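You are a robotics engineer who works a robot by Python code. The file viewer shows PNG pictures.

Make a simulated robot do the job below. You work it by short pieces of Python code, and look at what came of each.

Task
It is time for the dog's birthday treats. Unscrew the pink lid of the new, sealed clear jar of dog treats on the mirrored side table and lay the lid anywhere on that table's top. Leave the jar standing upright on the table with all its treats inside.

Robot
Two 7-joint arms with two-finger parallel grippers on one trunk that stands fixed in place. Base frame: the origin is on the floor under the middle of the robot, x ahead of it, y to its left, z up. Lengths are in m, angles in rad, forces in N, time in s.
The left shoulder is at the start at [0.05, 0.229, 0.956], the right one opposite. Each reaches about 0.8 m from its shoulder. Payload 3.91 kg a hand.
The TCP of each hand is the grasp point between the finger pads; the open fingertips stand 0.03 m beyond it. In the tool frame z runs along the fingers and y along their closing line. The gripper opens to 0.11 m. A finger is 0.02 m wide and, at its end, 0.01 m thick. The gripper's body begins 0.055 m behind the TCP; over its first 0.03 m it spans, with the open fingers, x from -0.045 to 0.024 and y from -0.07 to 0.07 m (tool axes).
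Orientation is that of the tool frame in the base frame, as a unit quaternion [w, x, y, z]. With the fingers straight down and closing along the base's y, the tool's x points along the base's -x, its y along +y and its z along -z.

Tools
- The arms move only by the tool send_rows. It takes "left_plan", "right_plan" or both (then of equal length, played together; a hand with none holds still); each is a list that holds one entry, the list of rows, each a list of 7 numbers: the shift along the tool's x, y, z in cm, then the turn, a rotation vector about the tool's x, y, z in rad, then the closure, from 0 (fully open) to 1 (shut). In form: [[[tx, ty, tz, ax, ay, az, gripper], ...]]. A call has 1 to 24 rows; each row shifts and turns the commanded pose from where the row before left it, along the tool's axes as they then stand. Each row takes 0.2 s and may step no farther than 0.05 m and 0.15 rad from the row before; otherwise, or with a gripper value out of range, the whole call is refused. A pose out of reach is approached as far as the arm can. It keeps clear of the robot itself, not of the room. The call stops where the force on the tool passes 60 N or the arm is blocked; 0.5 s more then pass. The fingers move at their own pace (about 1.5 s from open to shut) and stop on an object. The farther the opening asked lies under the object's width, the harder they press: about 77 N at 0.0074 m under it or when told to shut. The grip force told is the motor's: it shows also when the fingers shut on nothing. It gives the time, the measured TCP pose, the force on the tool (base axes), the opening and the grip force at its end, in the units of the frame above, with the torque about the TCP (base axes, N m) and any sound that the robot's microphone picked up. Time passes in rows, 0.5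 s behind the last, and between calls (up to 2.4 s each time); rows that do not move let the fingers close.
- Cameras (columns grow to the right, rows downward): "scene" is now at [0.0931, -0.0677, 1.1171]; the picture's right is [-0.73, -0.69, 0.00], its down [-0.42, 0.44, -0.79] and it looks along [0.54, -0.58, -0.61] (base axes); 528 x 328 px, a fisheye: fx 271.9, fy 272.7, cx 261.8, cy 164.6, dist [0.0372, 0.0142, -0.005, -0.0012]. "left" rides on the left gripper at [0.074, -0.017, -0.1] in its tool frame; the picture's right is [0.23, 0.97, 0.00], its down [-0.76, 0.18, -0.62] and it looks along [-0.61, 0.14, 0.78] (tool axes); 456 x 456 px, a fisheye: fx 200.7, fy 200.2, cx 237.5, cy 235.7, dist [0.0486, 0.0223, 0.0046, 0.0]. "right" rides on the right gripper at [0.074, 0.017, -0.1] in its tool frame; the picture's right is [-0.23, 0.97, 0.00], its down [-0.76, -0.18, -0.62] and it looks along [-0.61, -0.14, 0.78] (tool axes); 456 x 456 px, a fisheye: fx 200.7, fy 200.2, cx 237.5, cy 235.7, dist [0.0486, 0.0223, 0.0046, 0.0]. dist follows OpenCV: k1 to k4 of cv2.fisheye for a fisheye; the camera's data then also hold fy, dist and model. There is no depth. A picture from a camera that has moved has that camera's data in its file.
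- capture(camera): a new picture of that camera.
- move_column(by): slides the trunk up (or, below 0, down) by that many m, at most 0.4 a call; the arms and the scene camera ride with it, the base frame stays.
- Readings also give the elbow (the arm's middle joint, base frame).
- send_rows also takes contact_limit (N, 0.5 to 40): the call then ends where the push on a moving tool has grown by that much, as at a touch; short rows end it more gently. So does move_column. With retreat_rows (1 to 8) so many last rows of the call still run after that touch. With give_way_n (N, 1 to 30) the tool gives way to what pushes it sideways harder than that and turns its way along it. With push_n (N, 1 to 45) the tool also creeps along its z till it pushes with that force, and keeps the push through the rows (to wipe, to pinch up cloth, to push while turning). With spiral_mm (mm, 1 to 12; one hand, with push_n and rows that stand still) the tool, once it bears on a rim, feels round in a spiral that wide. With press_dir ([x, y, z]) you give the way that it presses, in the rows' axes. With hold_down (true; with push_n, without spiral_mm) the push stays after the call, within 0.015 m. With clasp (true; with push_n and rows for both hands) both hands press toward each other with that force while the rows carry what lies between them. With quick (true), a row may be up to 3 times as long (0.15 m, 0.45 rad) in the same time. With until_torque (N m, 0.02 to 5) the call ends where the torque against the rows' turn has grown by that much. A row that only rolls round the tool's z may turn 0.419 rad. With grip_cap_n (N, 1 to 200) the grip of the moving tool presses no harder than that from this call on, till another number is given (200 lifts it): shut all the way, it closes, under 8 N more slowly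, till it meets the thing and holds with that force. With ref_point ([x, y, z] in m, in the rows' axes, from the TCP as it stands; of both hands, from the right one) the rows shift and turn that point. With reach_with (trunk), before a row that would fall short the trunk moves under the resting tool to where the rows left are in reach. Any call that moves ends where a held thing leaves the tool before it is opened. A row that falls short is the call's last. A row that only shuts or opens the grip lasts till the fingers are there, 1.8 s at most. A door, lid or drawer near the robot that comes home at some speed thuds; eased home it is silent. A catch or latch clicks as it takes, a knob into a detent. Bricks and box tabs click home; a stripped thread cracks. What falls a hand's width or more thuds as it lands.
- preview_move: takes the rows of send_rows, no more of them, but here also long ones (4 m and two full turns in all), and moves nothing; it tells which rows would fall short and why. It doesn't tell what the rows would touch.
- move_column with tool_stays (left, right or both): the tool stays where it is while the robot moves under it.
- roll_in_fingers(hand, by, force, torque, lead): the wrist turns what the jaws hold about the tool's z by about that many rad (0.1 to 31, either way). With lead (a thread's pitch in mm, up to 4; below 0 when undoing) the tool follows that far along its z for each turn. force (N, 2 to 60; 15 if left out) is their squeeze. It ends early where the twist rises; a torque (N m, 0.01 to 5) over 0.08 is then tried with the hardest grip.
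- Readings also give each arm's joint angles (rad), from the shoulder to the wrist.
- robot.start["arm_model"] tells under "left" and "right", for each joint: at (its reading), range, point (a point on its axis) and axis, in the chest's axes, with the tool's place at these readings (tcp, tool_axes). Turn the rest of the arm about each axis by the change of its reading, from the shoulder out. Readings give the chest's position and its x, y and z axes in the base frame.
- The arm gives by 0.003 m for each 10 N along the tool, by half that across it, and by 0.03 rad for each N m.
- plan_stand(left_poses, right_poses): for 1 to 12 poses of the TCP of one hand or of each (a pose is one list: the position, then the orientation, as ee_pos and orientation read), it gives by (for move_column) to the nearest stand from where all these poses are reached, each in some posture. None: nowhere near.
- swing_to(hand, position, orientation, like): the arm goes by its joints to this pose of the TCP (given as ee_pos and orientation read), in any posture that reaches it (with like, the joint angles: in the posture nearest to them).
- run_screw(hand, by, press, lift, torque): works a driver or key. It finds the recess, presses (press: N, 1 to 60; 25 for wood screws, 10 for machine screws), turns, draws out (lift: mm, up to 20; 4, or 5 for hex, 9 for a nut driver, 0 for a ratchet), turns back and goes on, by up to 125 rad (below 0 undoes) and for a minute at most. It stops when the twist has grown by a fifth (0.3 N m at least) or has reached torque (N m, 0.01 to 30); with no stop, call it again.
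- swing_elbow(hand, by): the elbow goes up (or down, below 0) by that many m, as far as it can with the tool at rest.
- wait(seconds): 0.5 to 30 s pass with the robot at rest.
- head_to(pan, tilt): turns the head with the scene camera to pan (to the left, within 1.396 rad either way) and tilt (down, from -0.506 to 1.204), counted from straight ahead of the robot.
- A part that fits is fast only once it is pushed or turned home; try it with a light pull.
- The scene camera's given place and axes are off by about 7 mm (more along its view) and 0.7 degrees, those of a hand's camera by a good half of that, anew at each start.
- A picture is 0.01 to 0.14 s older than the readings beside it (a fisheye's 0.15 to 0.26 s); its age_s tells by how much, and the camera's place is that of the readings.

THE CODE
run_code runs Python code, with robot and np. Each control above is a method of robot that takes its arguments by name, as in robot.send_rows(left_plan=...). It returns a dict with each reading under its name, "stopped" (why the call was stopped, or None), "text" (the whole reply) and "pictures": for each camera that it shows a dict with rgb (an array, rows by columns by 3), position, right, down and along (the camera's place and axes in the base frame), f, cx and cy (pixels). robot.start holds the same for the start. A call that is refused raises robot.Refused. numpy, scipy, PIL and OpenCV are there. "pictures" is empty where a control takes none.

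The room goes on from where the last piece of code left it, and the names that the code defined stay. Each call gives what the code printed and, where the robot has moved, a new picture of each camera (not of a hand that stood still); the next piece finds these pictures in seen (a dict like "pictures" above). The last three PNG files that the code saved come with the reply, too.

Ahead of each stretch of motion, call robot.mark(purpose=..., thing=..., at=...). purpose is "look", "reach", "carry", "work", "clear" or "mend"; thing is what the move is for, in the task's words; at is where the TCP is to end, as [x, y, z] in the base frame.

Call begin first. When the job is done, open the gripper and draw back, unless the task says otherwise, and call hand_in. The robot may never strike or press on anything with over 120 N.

Request:
begin()

```text
The code runs in /workdir/runs/start0.
time: 0.0
left_ee_pos: [0.3462, -0.0671, 0.8782]
left_orientation: [0.001, 0.0, 1.0, -0.001]
left_wrist_force: [0.3, 0.0, -0.9]
left_ft_torque: [-0.05, 0.03, -0.03]
left_finger_gap: 0.1101
left_grasp_force: 0.2
left_joint angles: [1.751, 0.063, -1.386, 1.695, -1.367, 1.74, -1.475]
left_elbow: [0.3554, 0.2295, 1.0163]
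right_ee_pos: [0.2855, -0.3872, 0.7892]
right_orientation: [0.0, 0.0, 1.0, 0.0]
right_wrist_force: [0.5, 0.4, -0.5]
right_ft_torque: [0.0, 0.01, -0.01]
right_finger_gap: 0.11
right_grasp_force: 0.1
right_joint angles: [0.248, 2.056, -0.424, 2.307, 1.845, -1.161, 0.515]
right_elbow: [0.0366, -0.505, 1.0937]
trunk travel left (down, up): [-0.176, 0.327]
chest position: [-0.0004, -0.0004, 0.9557]
chest axes: [[1.0, -0.0002, 0.0], [0.0002, 1.0, 0.0], [0.0, 0.0, 1.0]]
head pan, tilt: [-0.813, 0.654]
at 0 s; pictures: scene, right, left
```

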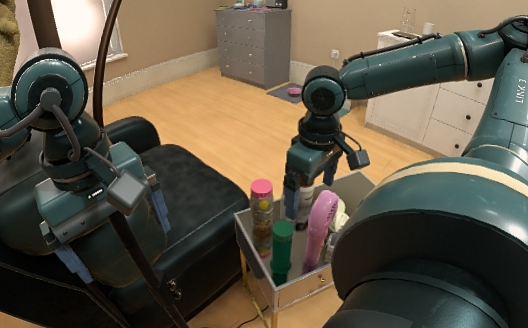

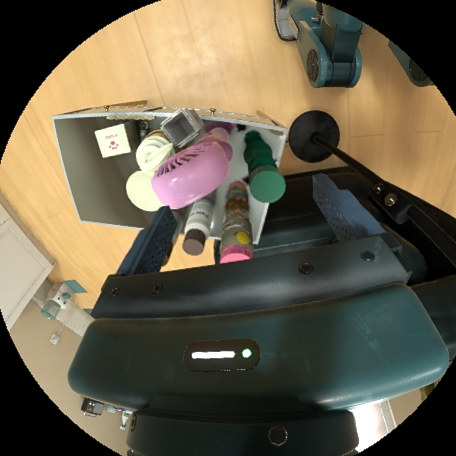

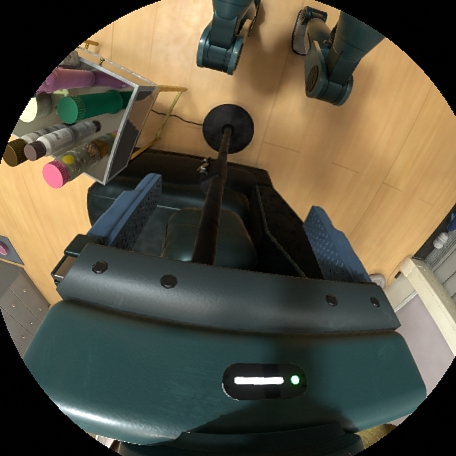

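```python
import cv2, json
from PIL import Image
S=robot.start
print(S.keys())
for k,v in S['pictures'].items():
    print(k,{a:(b if a!='rgb' else b.shape) for a,b in v.items()})
print(S['arm_model'])
def up(p,name,box=None,s=3):
    im=Image.fromarray(p['rgb'])
    if box: im=im.crop(box)
    im=im.resize((int(im.width*s),int(im.height*s)),Image.LANCZOS); im.save(name)
up(S['pictures']['scene'],'a.png',None,3)
up(S['pictures']['right'],'b.png',(40,80,360,290),5)
up(S['pictures']['left'],'c.png',(0,20,280,280),5)
```

```text
dict_keys(['stopped', 'text', 'time', 'left_ee_pos', 'left_orientation', 'left_wrist_force', 'left_ft_torque', 'left_finger_gap', 'left_grasp_force', 'left_joint angles', 'left_elbow', 'right_ee_pos', 'right_orientation', 'right_wrist_force', 'right_ft_torque', 'right_finger_gap', 'right_grasp_force', 'right_joint angles', 'right_elbow', 'trunk travel left (down, up)', 'chest position', 'chest axes', 'head pan, tilt', 'pictures', 'arm_model'])
scene {'position': array([ 0.0931, -0.0677,  1.1171]), 'right': array([-0.7272, -0.6865,  0.    ]), 'down': array([-0.4183,  0.4431, -0.7929]), 'along': array([ 0.5443, -0.5766, -0.6094]), 'f': 271.9, 'cx': 261.8, 'cy': 164.6, 'fy': 272.7, 'dist': array([ 0.0372,  0.0142, -0.005 , -0.0012]), 'model': 'fisheye', 'age_s': 0.222, 'rgb': (328, 528, 3)}
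right {'position': array([ 0.2112, -0.3709,  0.8896]), 'right': array([0.2281, 0.9737, 0.    ]), 'down': array([ 0.7612, -0.1784,  0.6236]), 'along': array([ 0.6071, -0.1423, -0.7818]), 'f': 200.7, 'cx': 237.5, 'cy': 235.7, 'fy': 200.2, 'dist': array([0.0486, 0.0223, 0.0046, 0.    ]), 'model': 'fisheye', 'age_s': 0.229, 'rgb': (456, 456, 3)}
left {'position': array([ 0.2748, -0.0845,  0.9791]), 'right': array([-2.269e-01,  9.739e-01,  4.000e-04]), 'down': array([0.7621, 0.1773, 0.6227]), 'along': array([ 0.6064,  0.1417, -0.7824]), 'f': 200.7, 'cx': 237.5, 'cy': 235.7, 'fy': 200.2, 'dist': array([0.0486, 0.0223, 0.0046, 0.    ]), 'model': 'fisheye', 'age_s': 0.196, 'rgb': (456, 456, 3)}
{'left': {'at': [1.75004, 0.06196, -1.38509, 1.69506, -1.36589, 1.74097, -1.47411], 'range': [[-1.15192, 2.96706], [-0.40143, 2.56563], [-2.56563, 2.56563], [0.03491, 2.51327], [-2.86234, 2.86234], [-2.00713, 2.00713], [-3.00197, 3.00197]], 'point': [[0.05, 0.1646, 0.0], [0.05, 0.229, 0.0], [0.1413, 0.2348, 0.0165], [0.355, 0.2286, 0.059], [0.3654, 0.1332, 0.0792], [0.3461, -0.0669, 0.1137], [0.3461, -0.0669, 0.0587]], 'axis': [[0.0, -1.0, 0.0], [-0.1782, 0.0, 0.984], [-0.9821, -0.0619, -0.1779], [0.1864, -0.1844, -0.965], [0.0949, 0.981, -0.1691], [0.9954, -0.0963, -0.0002], [0.0002, -0.0002, 1.0]], 'slides': [False, False, False, False, False, False, False], 'tcp': [0.346, -0.0669, -0.0763], 'tool_axes': [[-1.0, -0.0002, 0.0002], [-0.0002, 1.0, 0.0002], [-0.0002, 0.0002, -1.0]]}, 'right': {'at': [0.24731, 2.05652, -0.42342, 2.30698, 1.84516, -1.15995, 0.5154], 'range': [[-1.15192, 2.96706], [-0.40143, 2.56563], [-2.56563, 2.56563], [0.03491, 2.51327], [-2.86234, 2.86234], [-2.00713, 2.00713], [-3.00197, 3.00197]], 'point': [[0.05, -0.1646, 0.0], [0.05, -0.229, 0.0], [0.0394, -0.3112, 0.0421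], [0.034, -0.507, 0.1377], [0.122, -0.4793, 0.1043], [0.2847, -0.3872, 0.0228], [0.2847, -0.3872, -0.0322]], 'axis': [[0.0, -1.0, 0.0], [-0.9696, 0.0, -0.2448], [-0.1143, -0.8844, 0.4526], [0.2009, 0.4256, 0.8823], [0.7977, 0.4517, -0.3995], [0.4928, -0.8701, 0.0003], [0.0, -0.0004, -1.0]], 'slides': [False, False, False, False, False, False, False], 'tcp': [0.2847, -0.3872, -0.1672], 'tool_axes': [[-1.0, 0.0001, 0.0], [0.0001, 1.0, -0.0004], [0.0, -0.0004, -1.0]]}}
at 0 s; pictures: a.png, b.png, c.png
```

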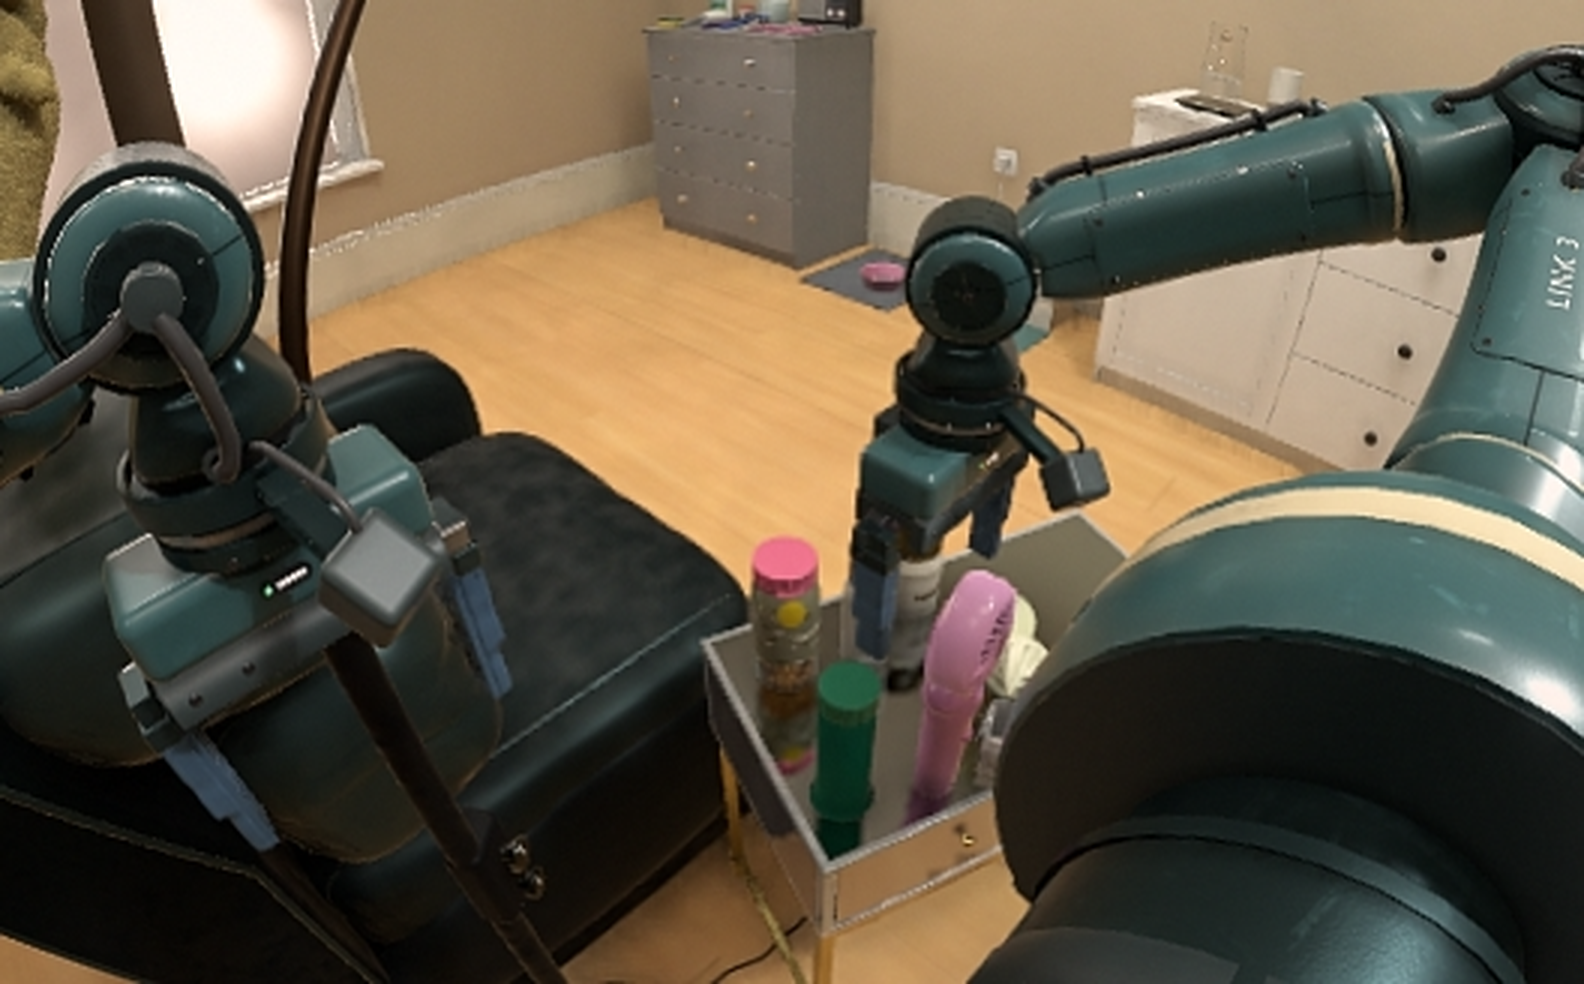

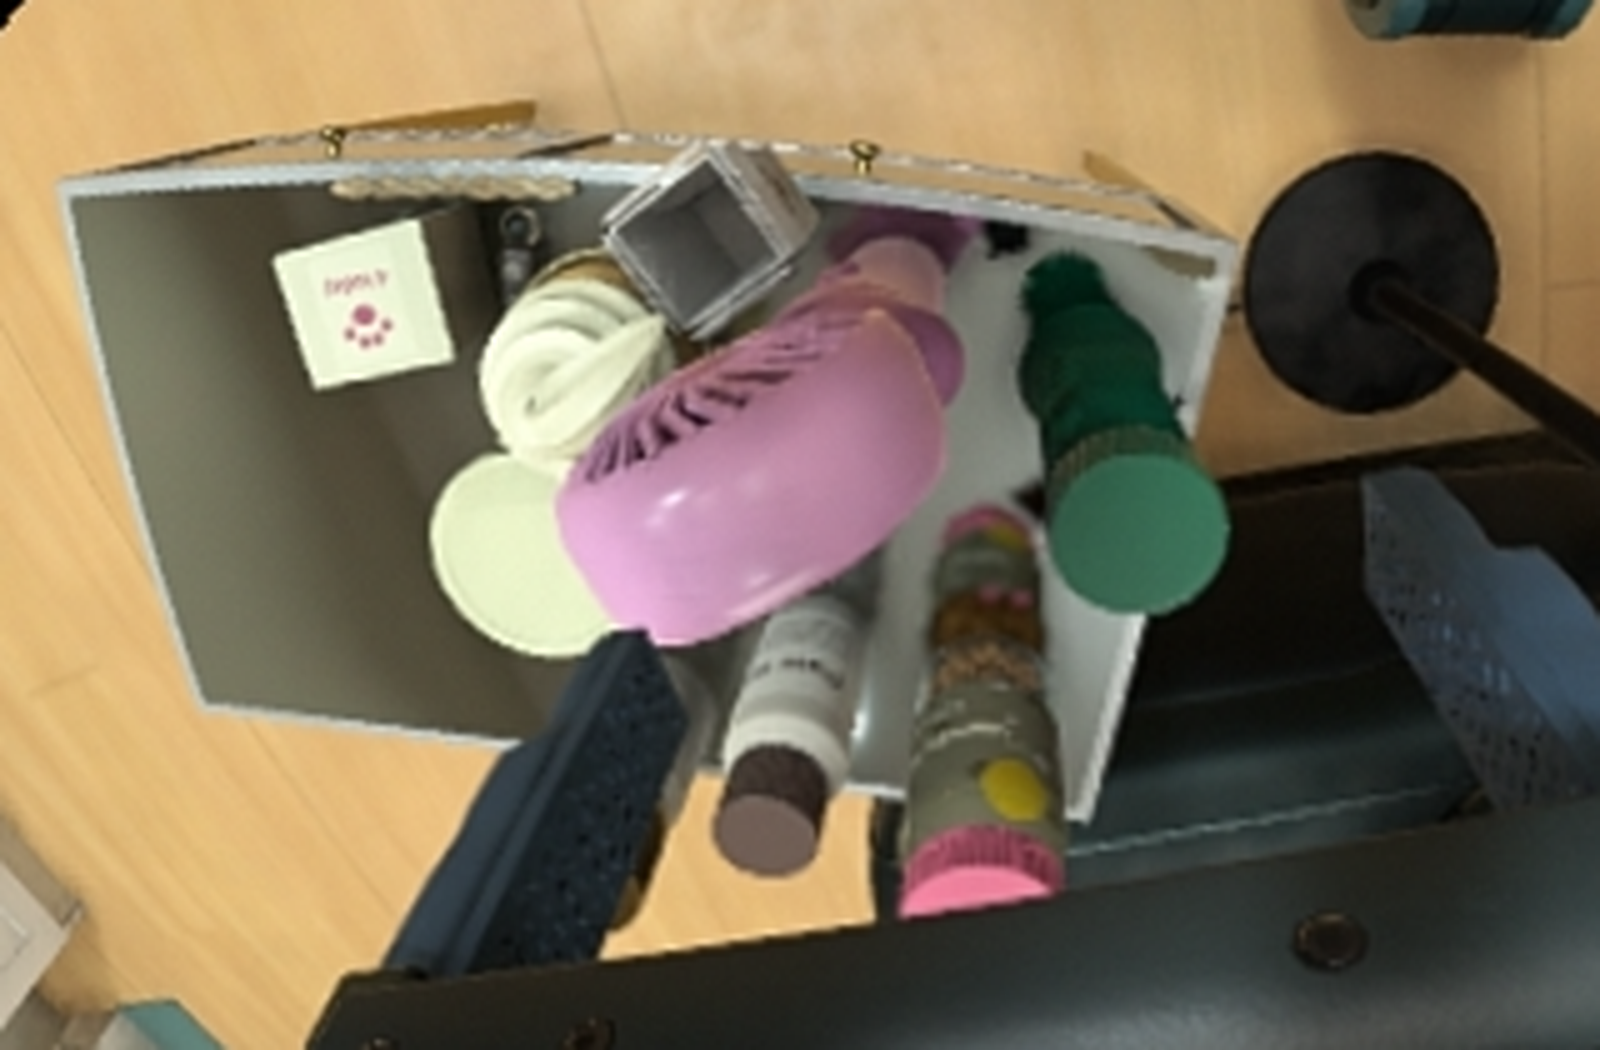

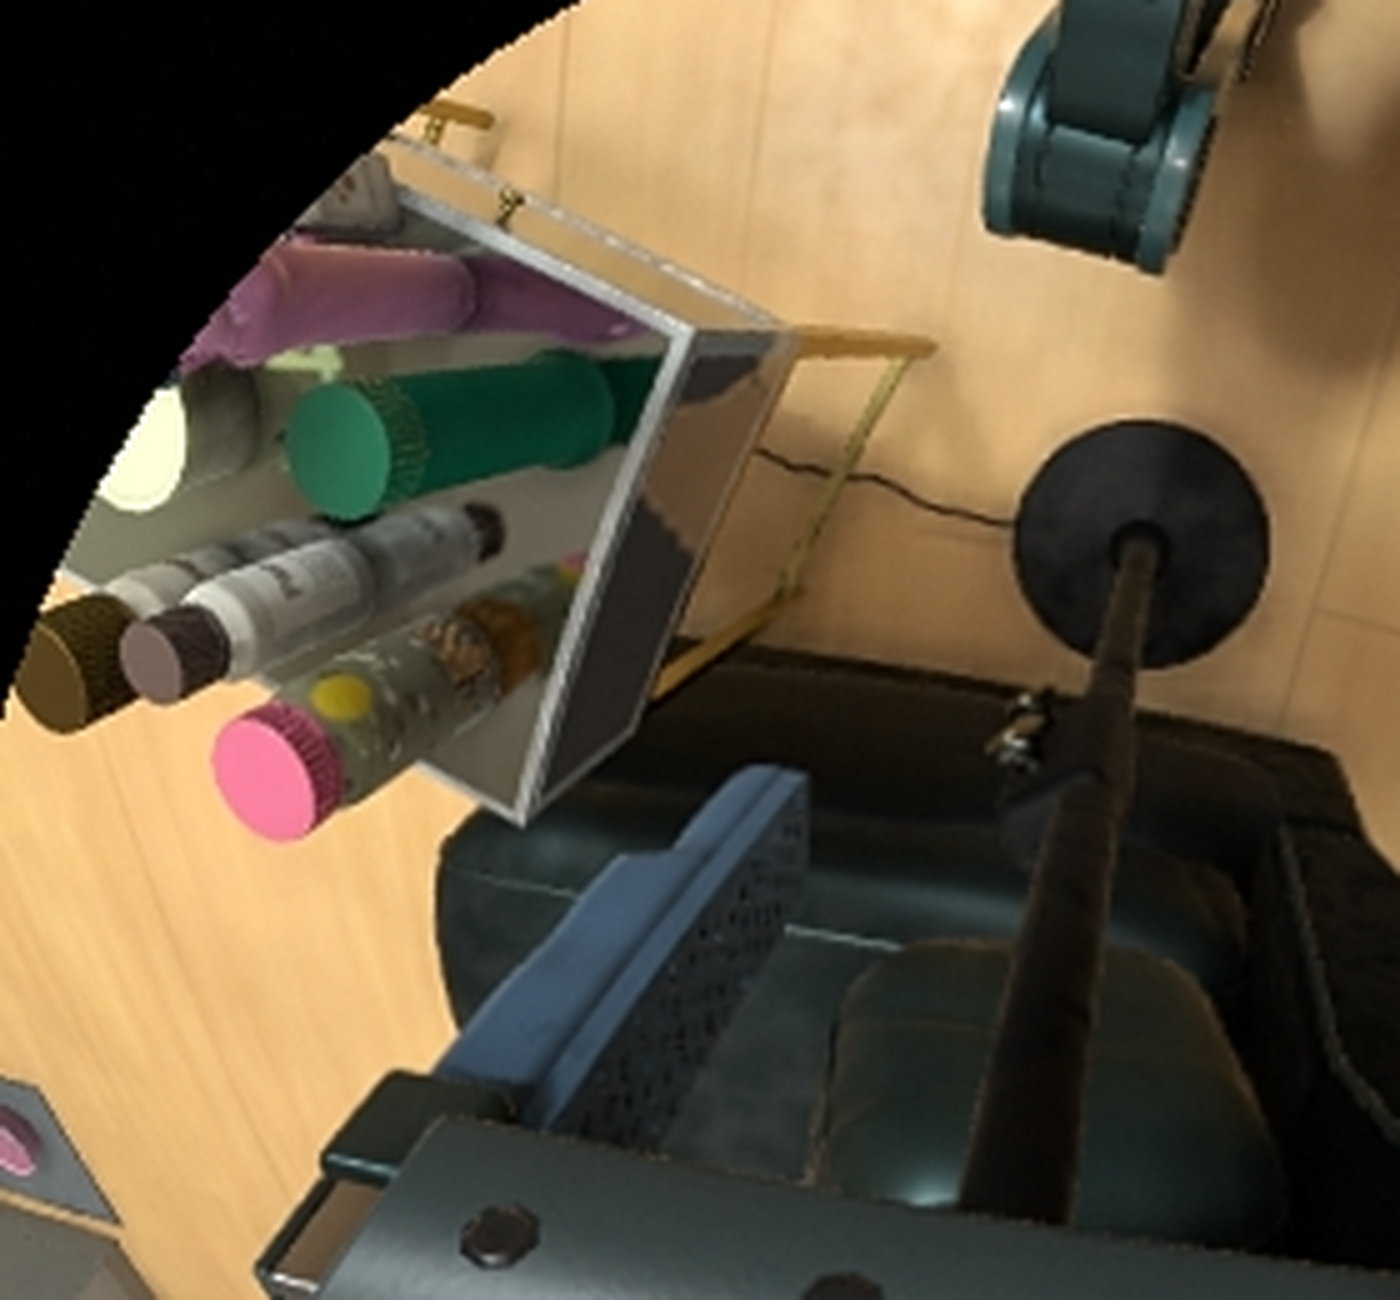

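```python
from scipy.spatial.transform import Rotation as Rot
from scipy.optimize import least_squares
def ray(p,u,v):
    x=(u-p['cx'])/p['f']; y=(v-p['cy'])/p['fy']; td=np.hypot(x,y); k=p['dist']; t=td
    for i in range(30):
        f=t*(1+k[0]*t**2+k[1]*t**4+k[2]*t**6+k[3]*t**8)-td
        d=1+3*k[0]*t**2+5*k[1]*t**4+7*k[2]*t**6+9*k[3]*t**8
        t-=f/d
    s=np.sin(t)/max(td,1e-9)
    d=p['right']*x*s+p['down']*y*s+p['along']*np.cos(t)
    return np.array(p['position']),d/np.linalg.norm(d)
def proj(p,X):
    X=np.atleast_2d(X)-p['position']
    x=X@p['right'];y=X@p['down'];z=X@p['along']; r=np.hypot(x,y); t=np.arctan2(r,z);k=p['dist']
    td=t*(1+k[0]*t**2+k[1]*t**4+k[2]*t**6+k[3]*t**8)
    return np.stack([p['cx']+p['f']*td*x/np.maximum(r,1e-9),p['cy']+p['fy']*td*y/np.maximum(r,1e-9)],1)
def tri(*rs):
    A=np.zeros((3,3));b=np.zeros(3)
    for o,d in rs:
        M=np.eye(3)-np.outer(d,d);A+=M;b+=M@o
    X=np.linalg.solve(A,b)
    return X.round(4),[round(float(np.linalg.norm(np.cross(X-o,d))),4) for o,d in rs]
def onz(r,z):
    o,d=r; return (o+d*(z-o[2])/d[2]).round(4)
P0=S['pictures']
sc=lambda u,v: ray(P0['scene'],u/3-.5,v/3-.5)
rc=lambda u,v: ray(P0['right'],40+u/5-.5,80+v/5-.5)
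lc=lambda u,v: ray(P0['left'],u/5-.5,20+v/5-.5)
print('pink',tri(sc(785,557),lc(264,778)), tri(sc(785,557),lc(264,778),rc(980,915)))
print('green',tri(sc(850,683),lc(338,452),rc(1140,533)))
print('brown cap',tri(lc(150,660),rc(765,833)))
print('corner near left',tri(sc(828,868),lc(692,328),rc(1237,240)))
print('corner far left',tri(sc(703,641),lc(522,826),rc(1088,822)))
print('corner far right',tri(sc(1080,512),rc(203,711)))
print('knob',tri(sc(968,838),lc(512,197),rc(864,150)))
print('lamp base',tri(lc(1140,548),rc(1378,292)))
print('yellow',tri(sc(791,613),lc(340,697),rc(1012,790)))
```

```text
pink (array([ 0.4637, -0.4575,  0.6375]), [0.0017, 0.0017]) (array([ 0.446 , -0.4319,  0.6617]), [0.0051, 0.0052, 0.004])
green (array([ 0.3161, -0.361 ,  0.6703]), [0.0051, 0.0044, 0.0023])
brown cap (array([ 0.4041, -0.4916,  0.6528]), [0.0038, 0.0038])
corner near left (array([ 0.2768, -0.3003,  0.5256]), [0.0058, 0.0037, 0.0024])
corner far left (array([ 0.53  , -0.3993,  0.5238]), [0.008, 0.0064, 0.0023])
corner far right (array([ 0.3136, -0.728 ,  0.6103]), [0.0089, 0.0089])
knob (array([ 0.2198, -0.4255,  0.4719]), [0.0054, 0.0021, 0.0034])
lamp base (array([ 0.418 , -0.0962,  0.0744]), [0.0028, 0.0028])
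yellow (array([ 0.423 , -0.4151,  0.6257]), [0.005, 0.0048, 0.0026])
at 0 s; pictures: none, as the robot has not moved
```

```python
def avg(cam,n=6):
    ps=[robot.capture(camera=cam)['pictures'][cam] for i in range(n)]
    p=dict(ps[-1]); p['rgb']=np.mean([q['rgb'].astype(float) for q in ps],0).round().astype(np.uint8); return p
A0={c:avg(c) for c in ['scene','left','right']}
for c in A0: print(c,A0[c]['position'],A0[c]['along'])
def crop(p,name,box,s,grid=10,pts=None):
    im=cv2.resize(p['rgb'][box[1]:box[3],box[0]:box[2]],None,fx=s,fy=s,interpolation=cv2.INTER_CUBIC)
    im=np.ascontiguousarray(im)
    if grid:
        for u in range((box[0]//grid+1)*grid,box[2],grid):
            x=int((u-box[0]+.5)*s); cv2.line(im,(x,0),(x,8),(255,255,0),1); cv2.putText(im,str(u),(x-12,20),0,0.4,(255,255,0),1)
        for v in range((box[1]//grid+1)*grid,box[3],grid):
            y=int((v-box[1]+.5)*s); cv2.line(im,(0,y),(8,y),(255,255,0),1); cv2.putText(im,str(v),(10,y+4),0,0.4,(255,255,0),1)
    if pts is not None:
        for u,v in proj(p,pts):
            cv2.circle(im,(int(round((u-box[0]+.5)*s-.5)),int(round((v-box[1]+.5)*s-.5))),1,(0,255,255),-1)
    Image.fromarray(im).save(name)
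crop(A0['scene'],'a.png',(220,150,390,328),8)
crop(A0['right'],'b.png',(150,95,310,275),8)
crop(A0['left'],'c.png',(0,40,170,200),8)
```

```text
scene [ 0.0931 -0.0677  1.1171] [ 0.5443 -0.5766 -0.6094]
left [ 0.2748 -0.0845  0.9791] [ 0.6064  0.1417 -0.7824]
right [ 0.2112 -0.3709  0.8896] [ 0.6071 -0.1423 -0.7818]
at 0 s; pictures: a.png, b.png, c.png
```

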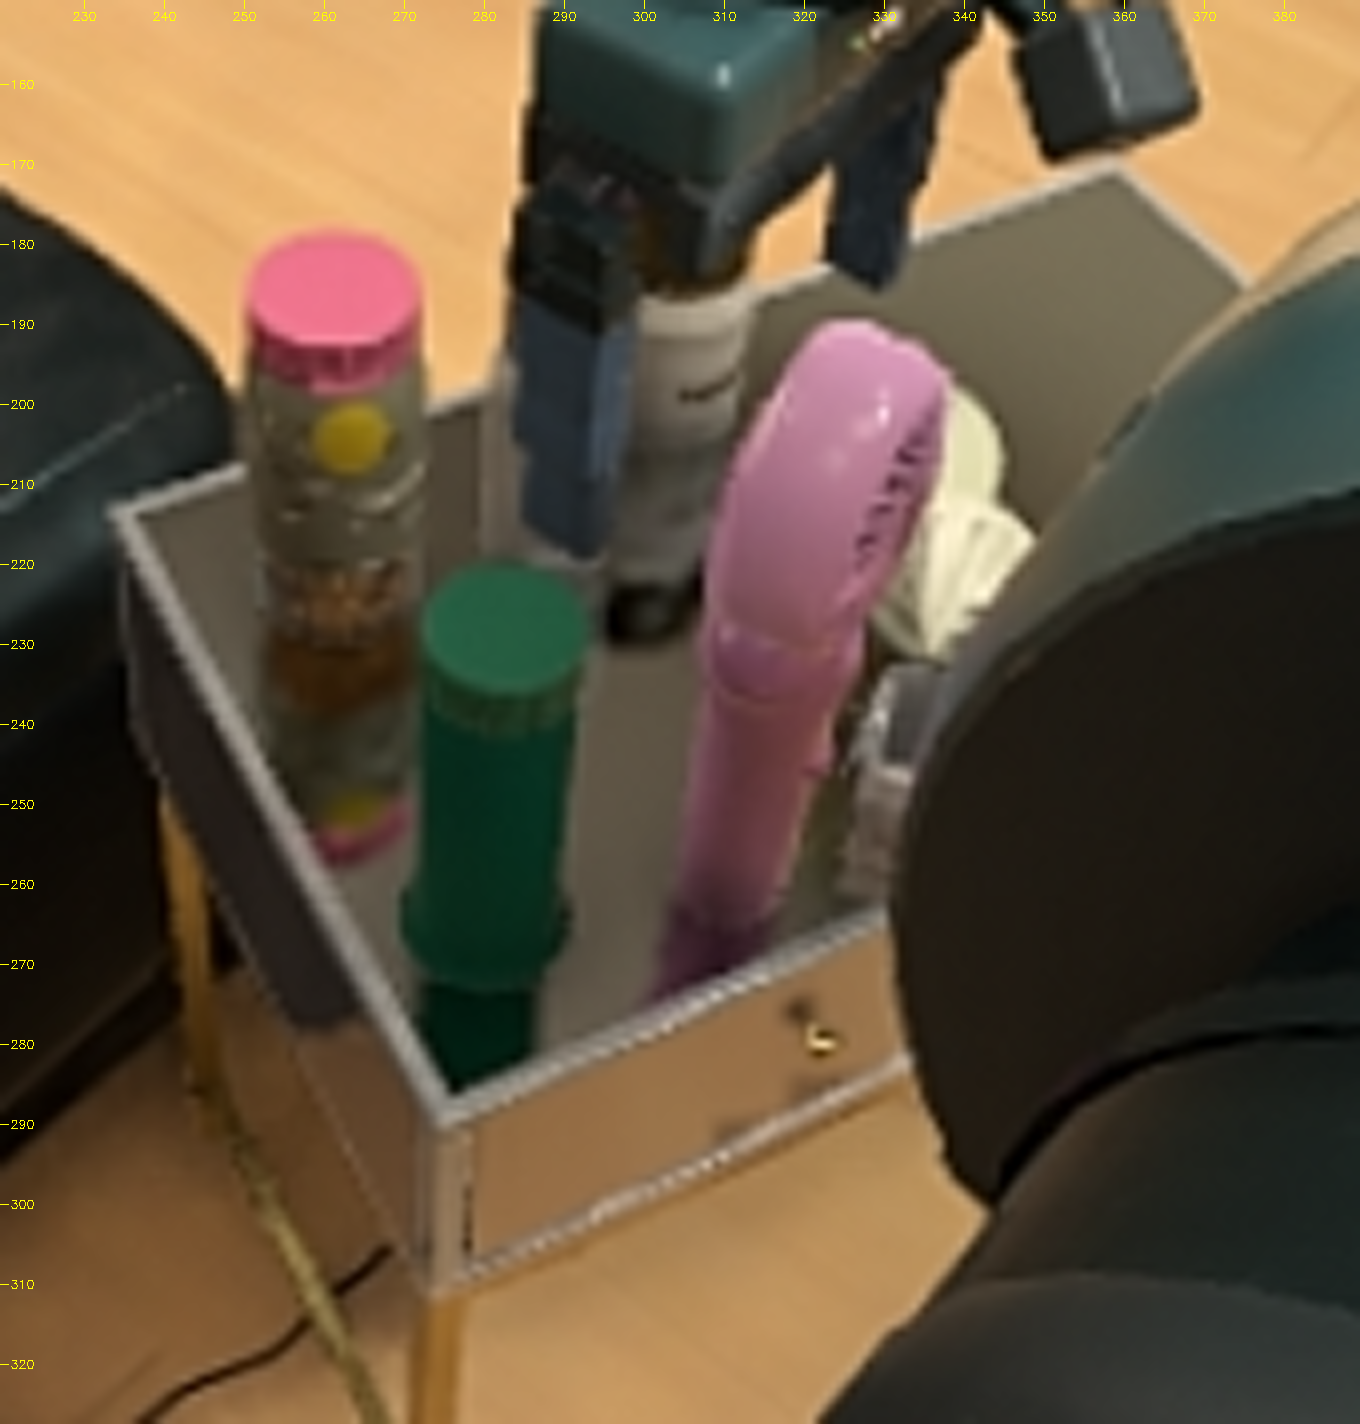

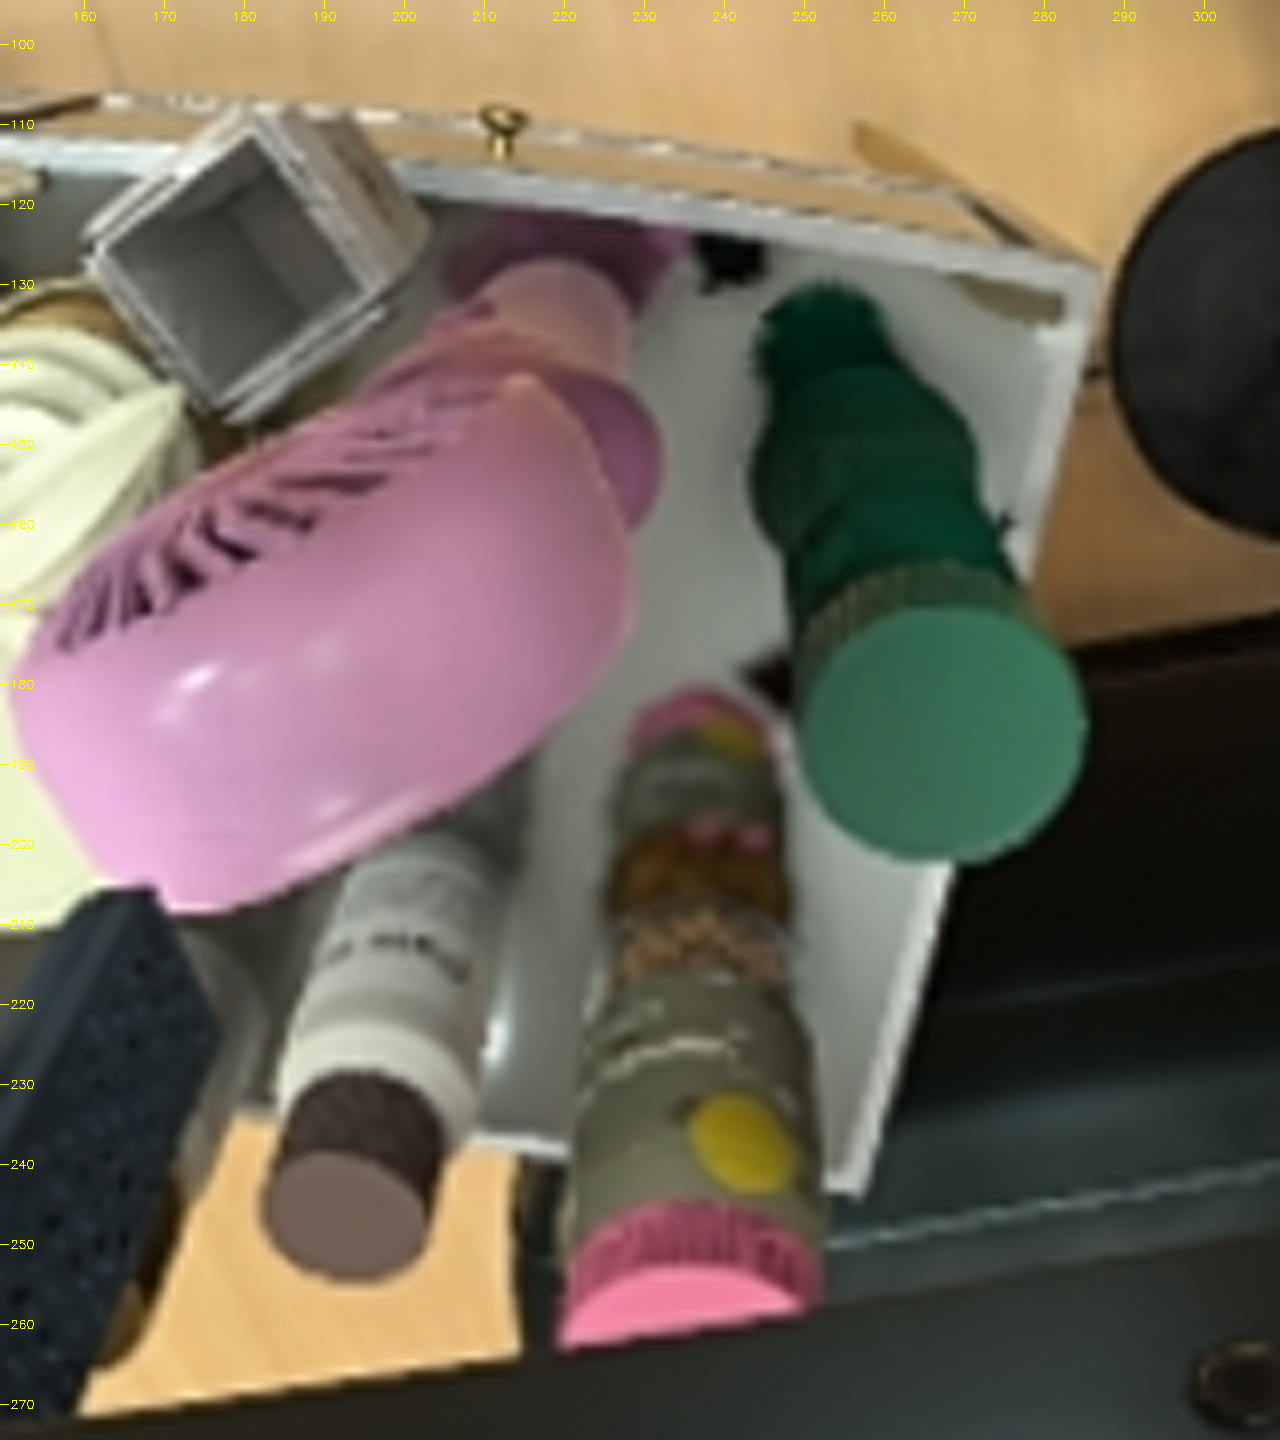

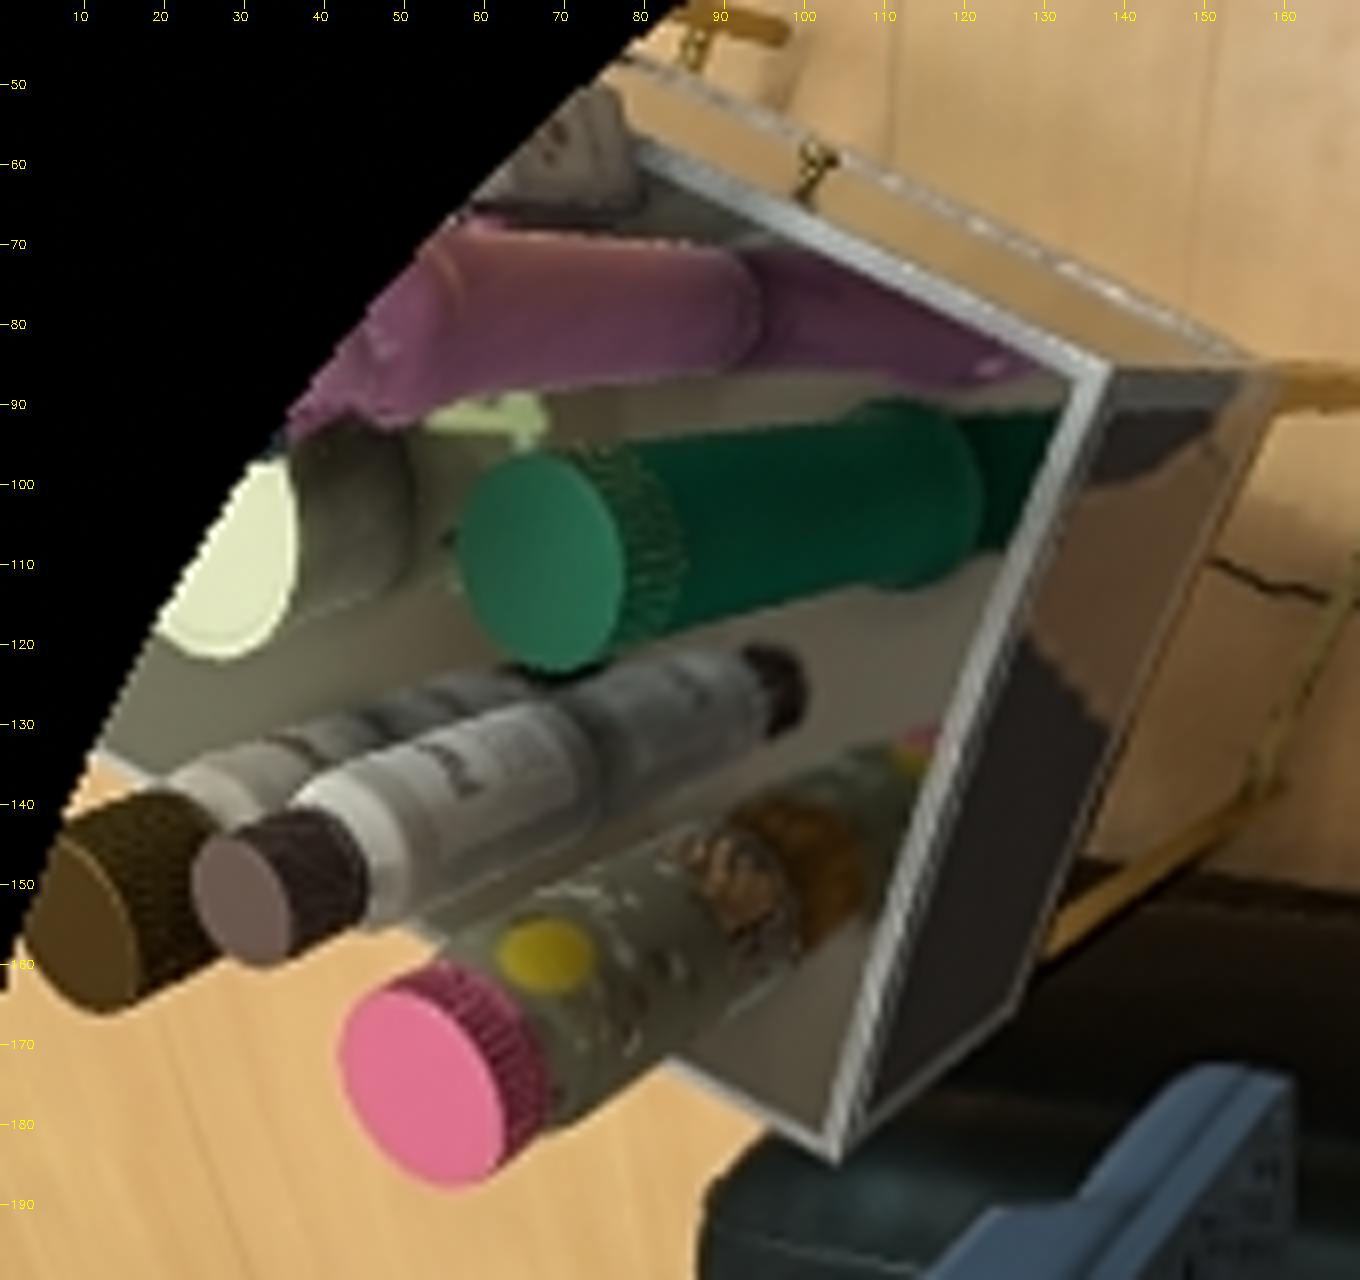

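```python
def px(box,s): return lambda x,y:(box[0]+x/s-.5,box[1]+y/s-.5)
s8=px((220,150),8); r8=px((150,95),8); l8=px((0,40),8); r5=px((40,80),5); l5=px((0,20),5); s3=px((0,0),3)
obs={'pink':{'scene':s8(336,286),'left':l8(422,1087)},
'green':{'scene':s8(505,626),'left':l8(541,562),'right':r8(944,733)},
'yellow':{'scene':s8(352,438),'left':l8(545,954),'right':r8(742,1143)},
'nl':{'scene':s8(438,1124),'left':l8(1113,368),'right':r8(1101,267)},
'fl':{'scene':s8(107,511),'left':l8(836,1167),'right':r8(864,1196)},
'fr':{'scene':s8(1119,159),'right':r5(201,713)},
'nr':{'right':r5(56,184)},
'knob':{'scene':s8(821,1040),'left':l8(818,157),'right':r8(503,122)},
'brown':{'left':l8(241,900),'right':r8(345,1216)},
'lamp':{'left':l5(1140,546),'right':r5(1376,290)},
'foot':{'left':l5(930,347),'right':r8(865,140)},
}
names=list(obs)
def corr(p,d):
    q=dict(p); R=np.stack([p['right'],p['down'],p['along']],1)
    q['position']=p['position']+R@d[:3]; R2=R@Rot.from_rotvec(d[3:]).as_matrix()
    q['right'],q['down'],q['along']=R2.T; return q
X0=np.array([tri(*[ray(A0[c],*uv) for c,uv in obs[n].items()])[0] if len(obs[n])>1 and n!='fr' else onz(ray(A0['right'],*obs[n]['right']),.525) for n in names])
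cams=['scene','left','right']
rim={'scene':[s8(250,287),s8(421,287),s8(336,230),s8(336,343)],'left':[l8(340,1050),l8(505,1120),l8(450,1188),l8(395,987),l8(470,1040),l8(372,1135)],'right':[r8(690,1265),r8(600,1290),r8(780,1288),r8(562,1335)]}
def res(x):
    C={c:corr(A0[c],x[6*i:6*i+6]) for i,c in enumerate(cams)}
    X=dict(zip(names,x[19:].reshape(-1,3))); r=[]; rad=x[18]
    for i,c in enumerate(cams):
        k=1 if c=='scene' else .55
        r+=list(x[6*i:6*i+3]/(.0045*k))+list(x[6*i+3:6*i+6]/(np.radians(.45)*k))
    for n in names:
        for c,uv in obs[n].items(): r+=list((proj(C[c],X[n])[0]-uv)/(1.2 if n in('foot','lamp') else .5))
    for c in rim:
        for uv in rim[c]:
            o,d=ray(C[c],*uv); q=o+d*(X['pink'][2]-o[2])/d[2]; r.append((np.linalg.norm(q-X['pink'])-rad)/.001)
    for n in['fl','fr','nr']: r.append((X[n][2]-X['nl'][2])/.001)
    r+=list((X['nl']+X['fr']-X['fl']-X['nr'])[:2]/.002); r.append((X['fl']-X['nl'])@(X['nr']-X['nl'])/.0005)
    for ee,uvs in((S['right_ee_pos'],[s8(566,535),s8(860,273)]),(S['left_ee_pos'],[s3(258,841),s3(499,689)])):
        for sg,uv in zip((1,-1),uvs): r+=list((proj(C['scene'],np.array(ee)+[0,sg*.06,-.03])[0]-uv)/2)
    return np.array(r)
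sol=least_squares(res,np.r_[np.zeros(18),.027,X0.ravel()])
print(sol.cost, sol.x[:18].reshape(3,6).round(4), sol.x[18]); print(sol.fun.round(1))
cov=np.linalg.inv(sol.jac.T@sol.jac); sd=np.sqrt(np.diag(cov))
X=dict(zip(names,sol.x[19:].reshape(-1,3)))
for i,n in enumerate(names): print(n,X[n].round(4),sd[19+3*i:22+3*i].round(4))
D={c:sol.x[6*i:6*i+6] for i,c in enumerate(cams)}
C0={c:corr(A0[c],D[c]) for c in cams}
crop(A0['scene'],'a.png',(0,0,230,328),4,20)
crop(A0['right'],'b.png',(270,90,456,290),6,20)
crop(A0['left'],'c.png',(130,90,330,456),4,20)
```

```text
17.613479773101307 [[-0.007  -0.0037 -0.0045 -0.0017 -0.0088  0.0013]
 [ 0.0004  0.0003  0.003  -0.0051  0.0022  0.0025]
 [ 0.0005  0.0049 -0.0019 -0.0002 -0.0031 -0.0007]] 0.02764602348473123
[-1.6 -0.8 -1.  -0.2 -1.1  0.2  0.2  0.1  1.2 -1.2  0.5  0.6  0.2  2.
 -0.8 -0.1 -0.7 -0.2 -0.2 -0.1 -0.5  0.9  0.3  0.3  0.1 -0.2  0.   0.4
  0.4 -0.3  0.3  0.   0.1  0.1  0.5  0.3  0.4  0.5  0.2  0.2  0.2 -1.5
  0.4 -0.8  0.  -0.6 -1.1  0.1 -0.5  0.1 -0.2 -0.   0.6  0.1 -0.1  0.4
  0.3  0.   0.5 -0.7 -0.1  0.7 -0.3  0.5  0.1 -0.5 -0.1  0.4  0.  -0.4
 -0.5 -0.3 -0.4 -1.2  0.2  0.9  0.8  0.9 -0.3 -0.1 -0.2 -0.3  0.2  0.3
  0.1 -0.1 -0.2 -0.7 -0.1 -0.4 -0.3 -0.2 -0.2 -0.2 -0.3 -1.1 -2.  -0.5]
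pink [ 0.4564 -0.4319  0.659 ] [0.0029 0.003  0.0035]
green [ 0.3233 -0.3592  0.6654] [0.0019 0.0023 0.0033]
yellow [ 0.4321 -0.4146  0.6203] [0.0029 0.003  0.004 ]
nl [ 0.2847 -0.2961  0.5149] [0.0019 0.0021 0.0048]
fl [ 0.5446 -0.3987  0.515 ] [0.0039 0.0031 0.0049]
fr [ 0.3629 -0.8542  0.5148] [0.0031 0.0077 0.0049]
nr [ 0.1043 -0.7515  0.5147] [0.0028 0.0067 0.0049]
knob [ 0.2257 -0.4263  0.4605] [0.002  0.0032 0.0059]
brown [ 0.412  -0.4959  0.6469] [0.0029 0.0038 0.004 ]
lamp [ 0.4255 -0.092   0.0523] [0.007  0.0058 0.0253]
foot [ 0.287  -0.3077  0.0211] [0.0047 0.0049 0.0266]
at 0 s; pictures: a.png, b.png, c.png
```

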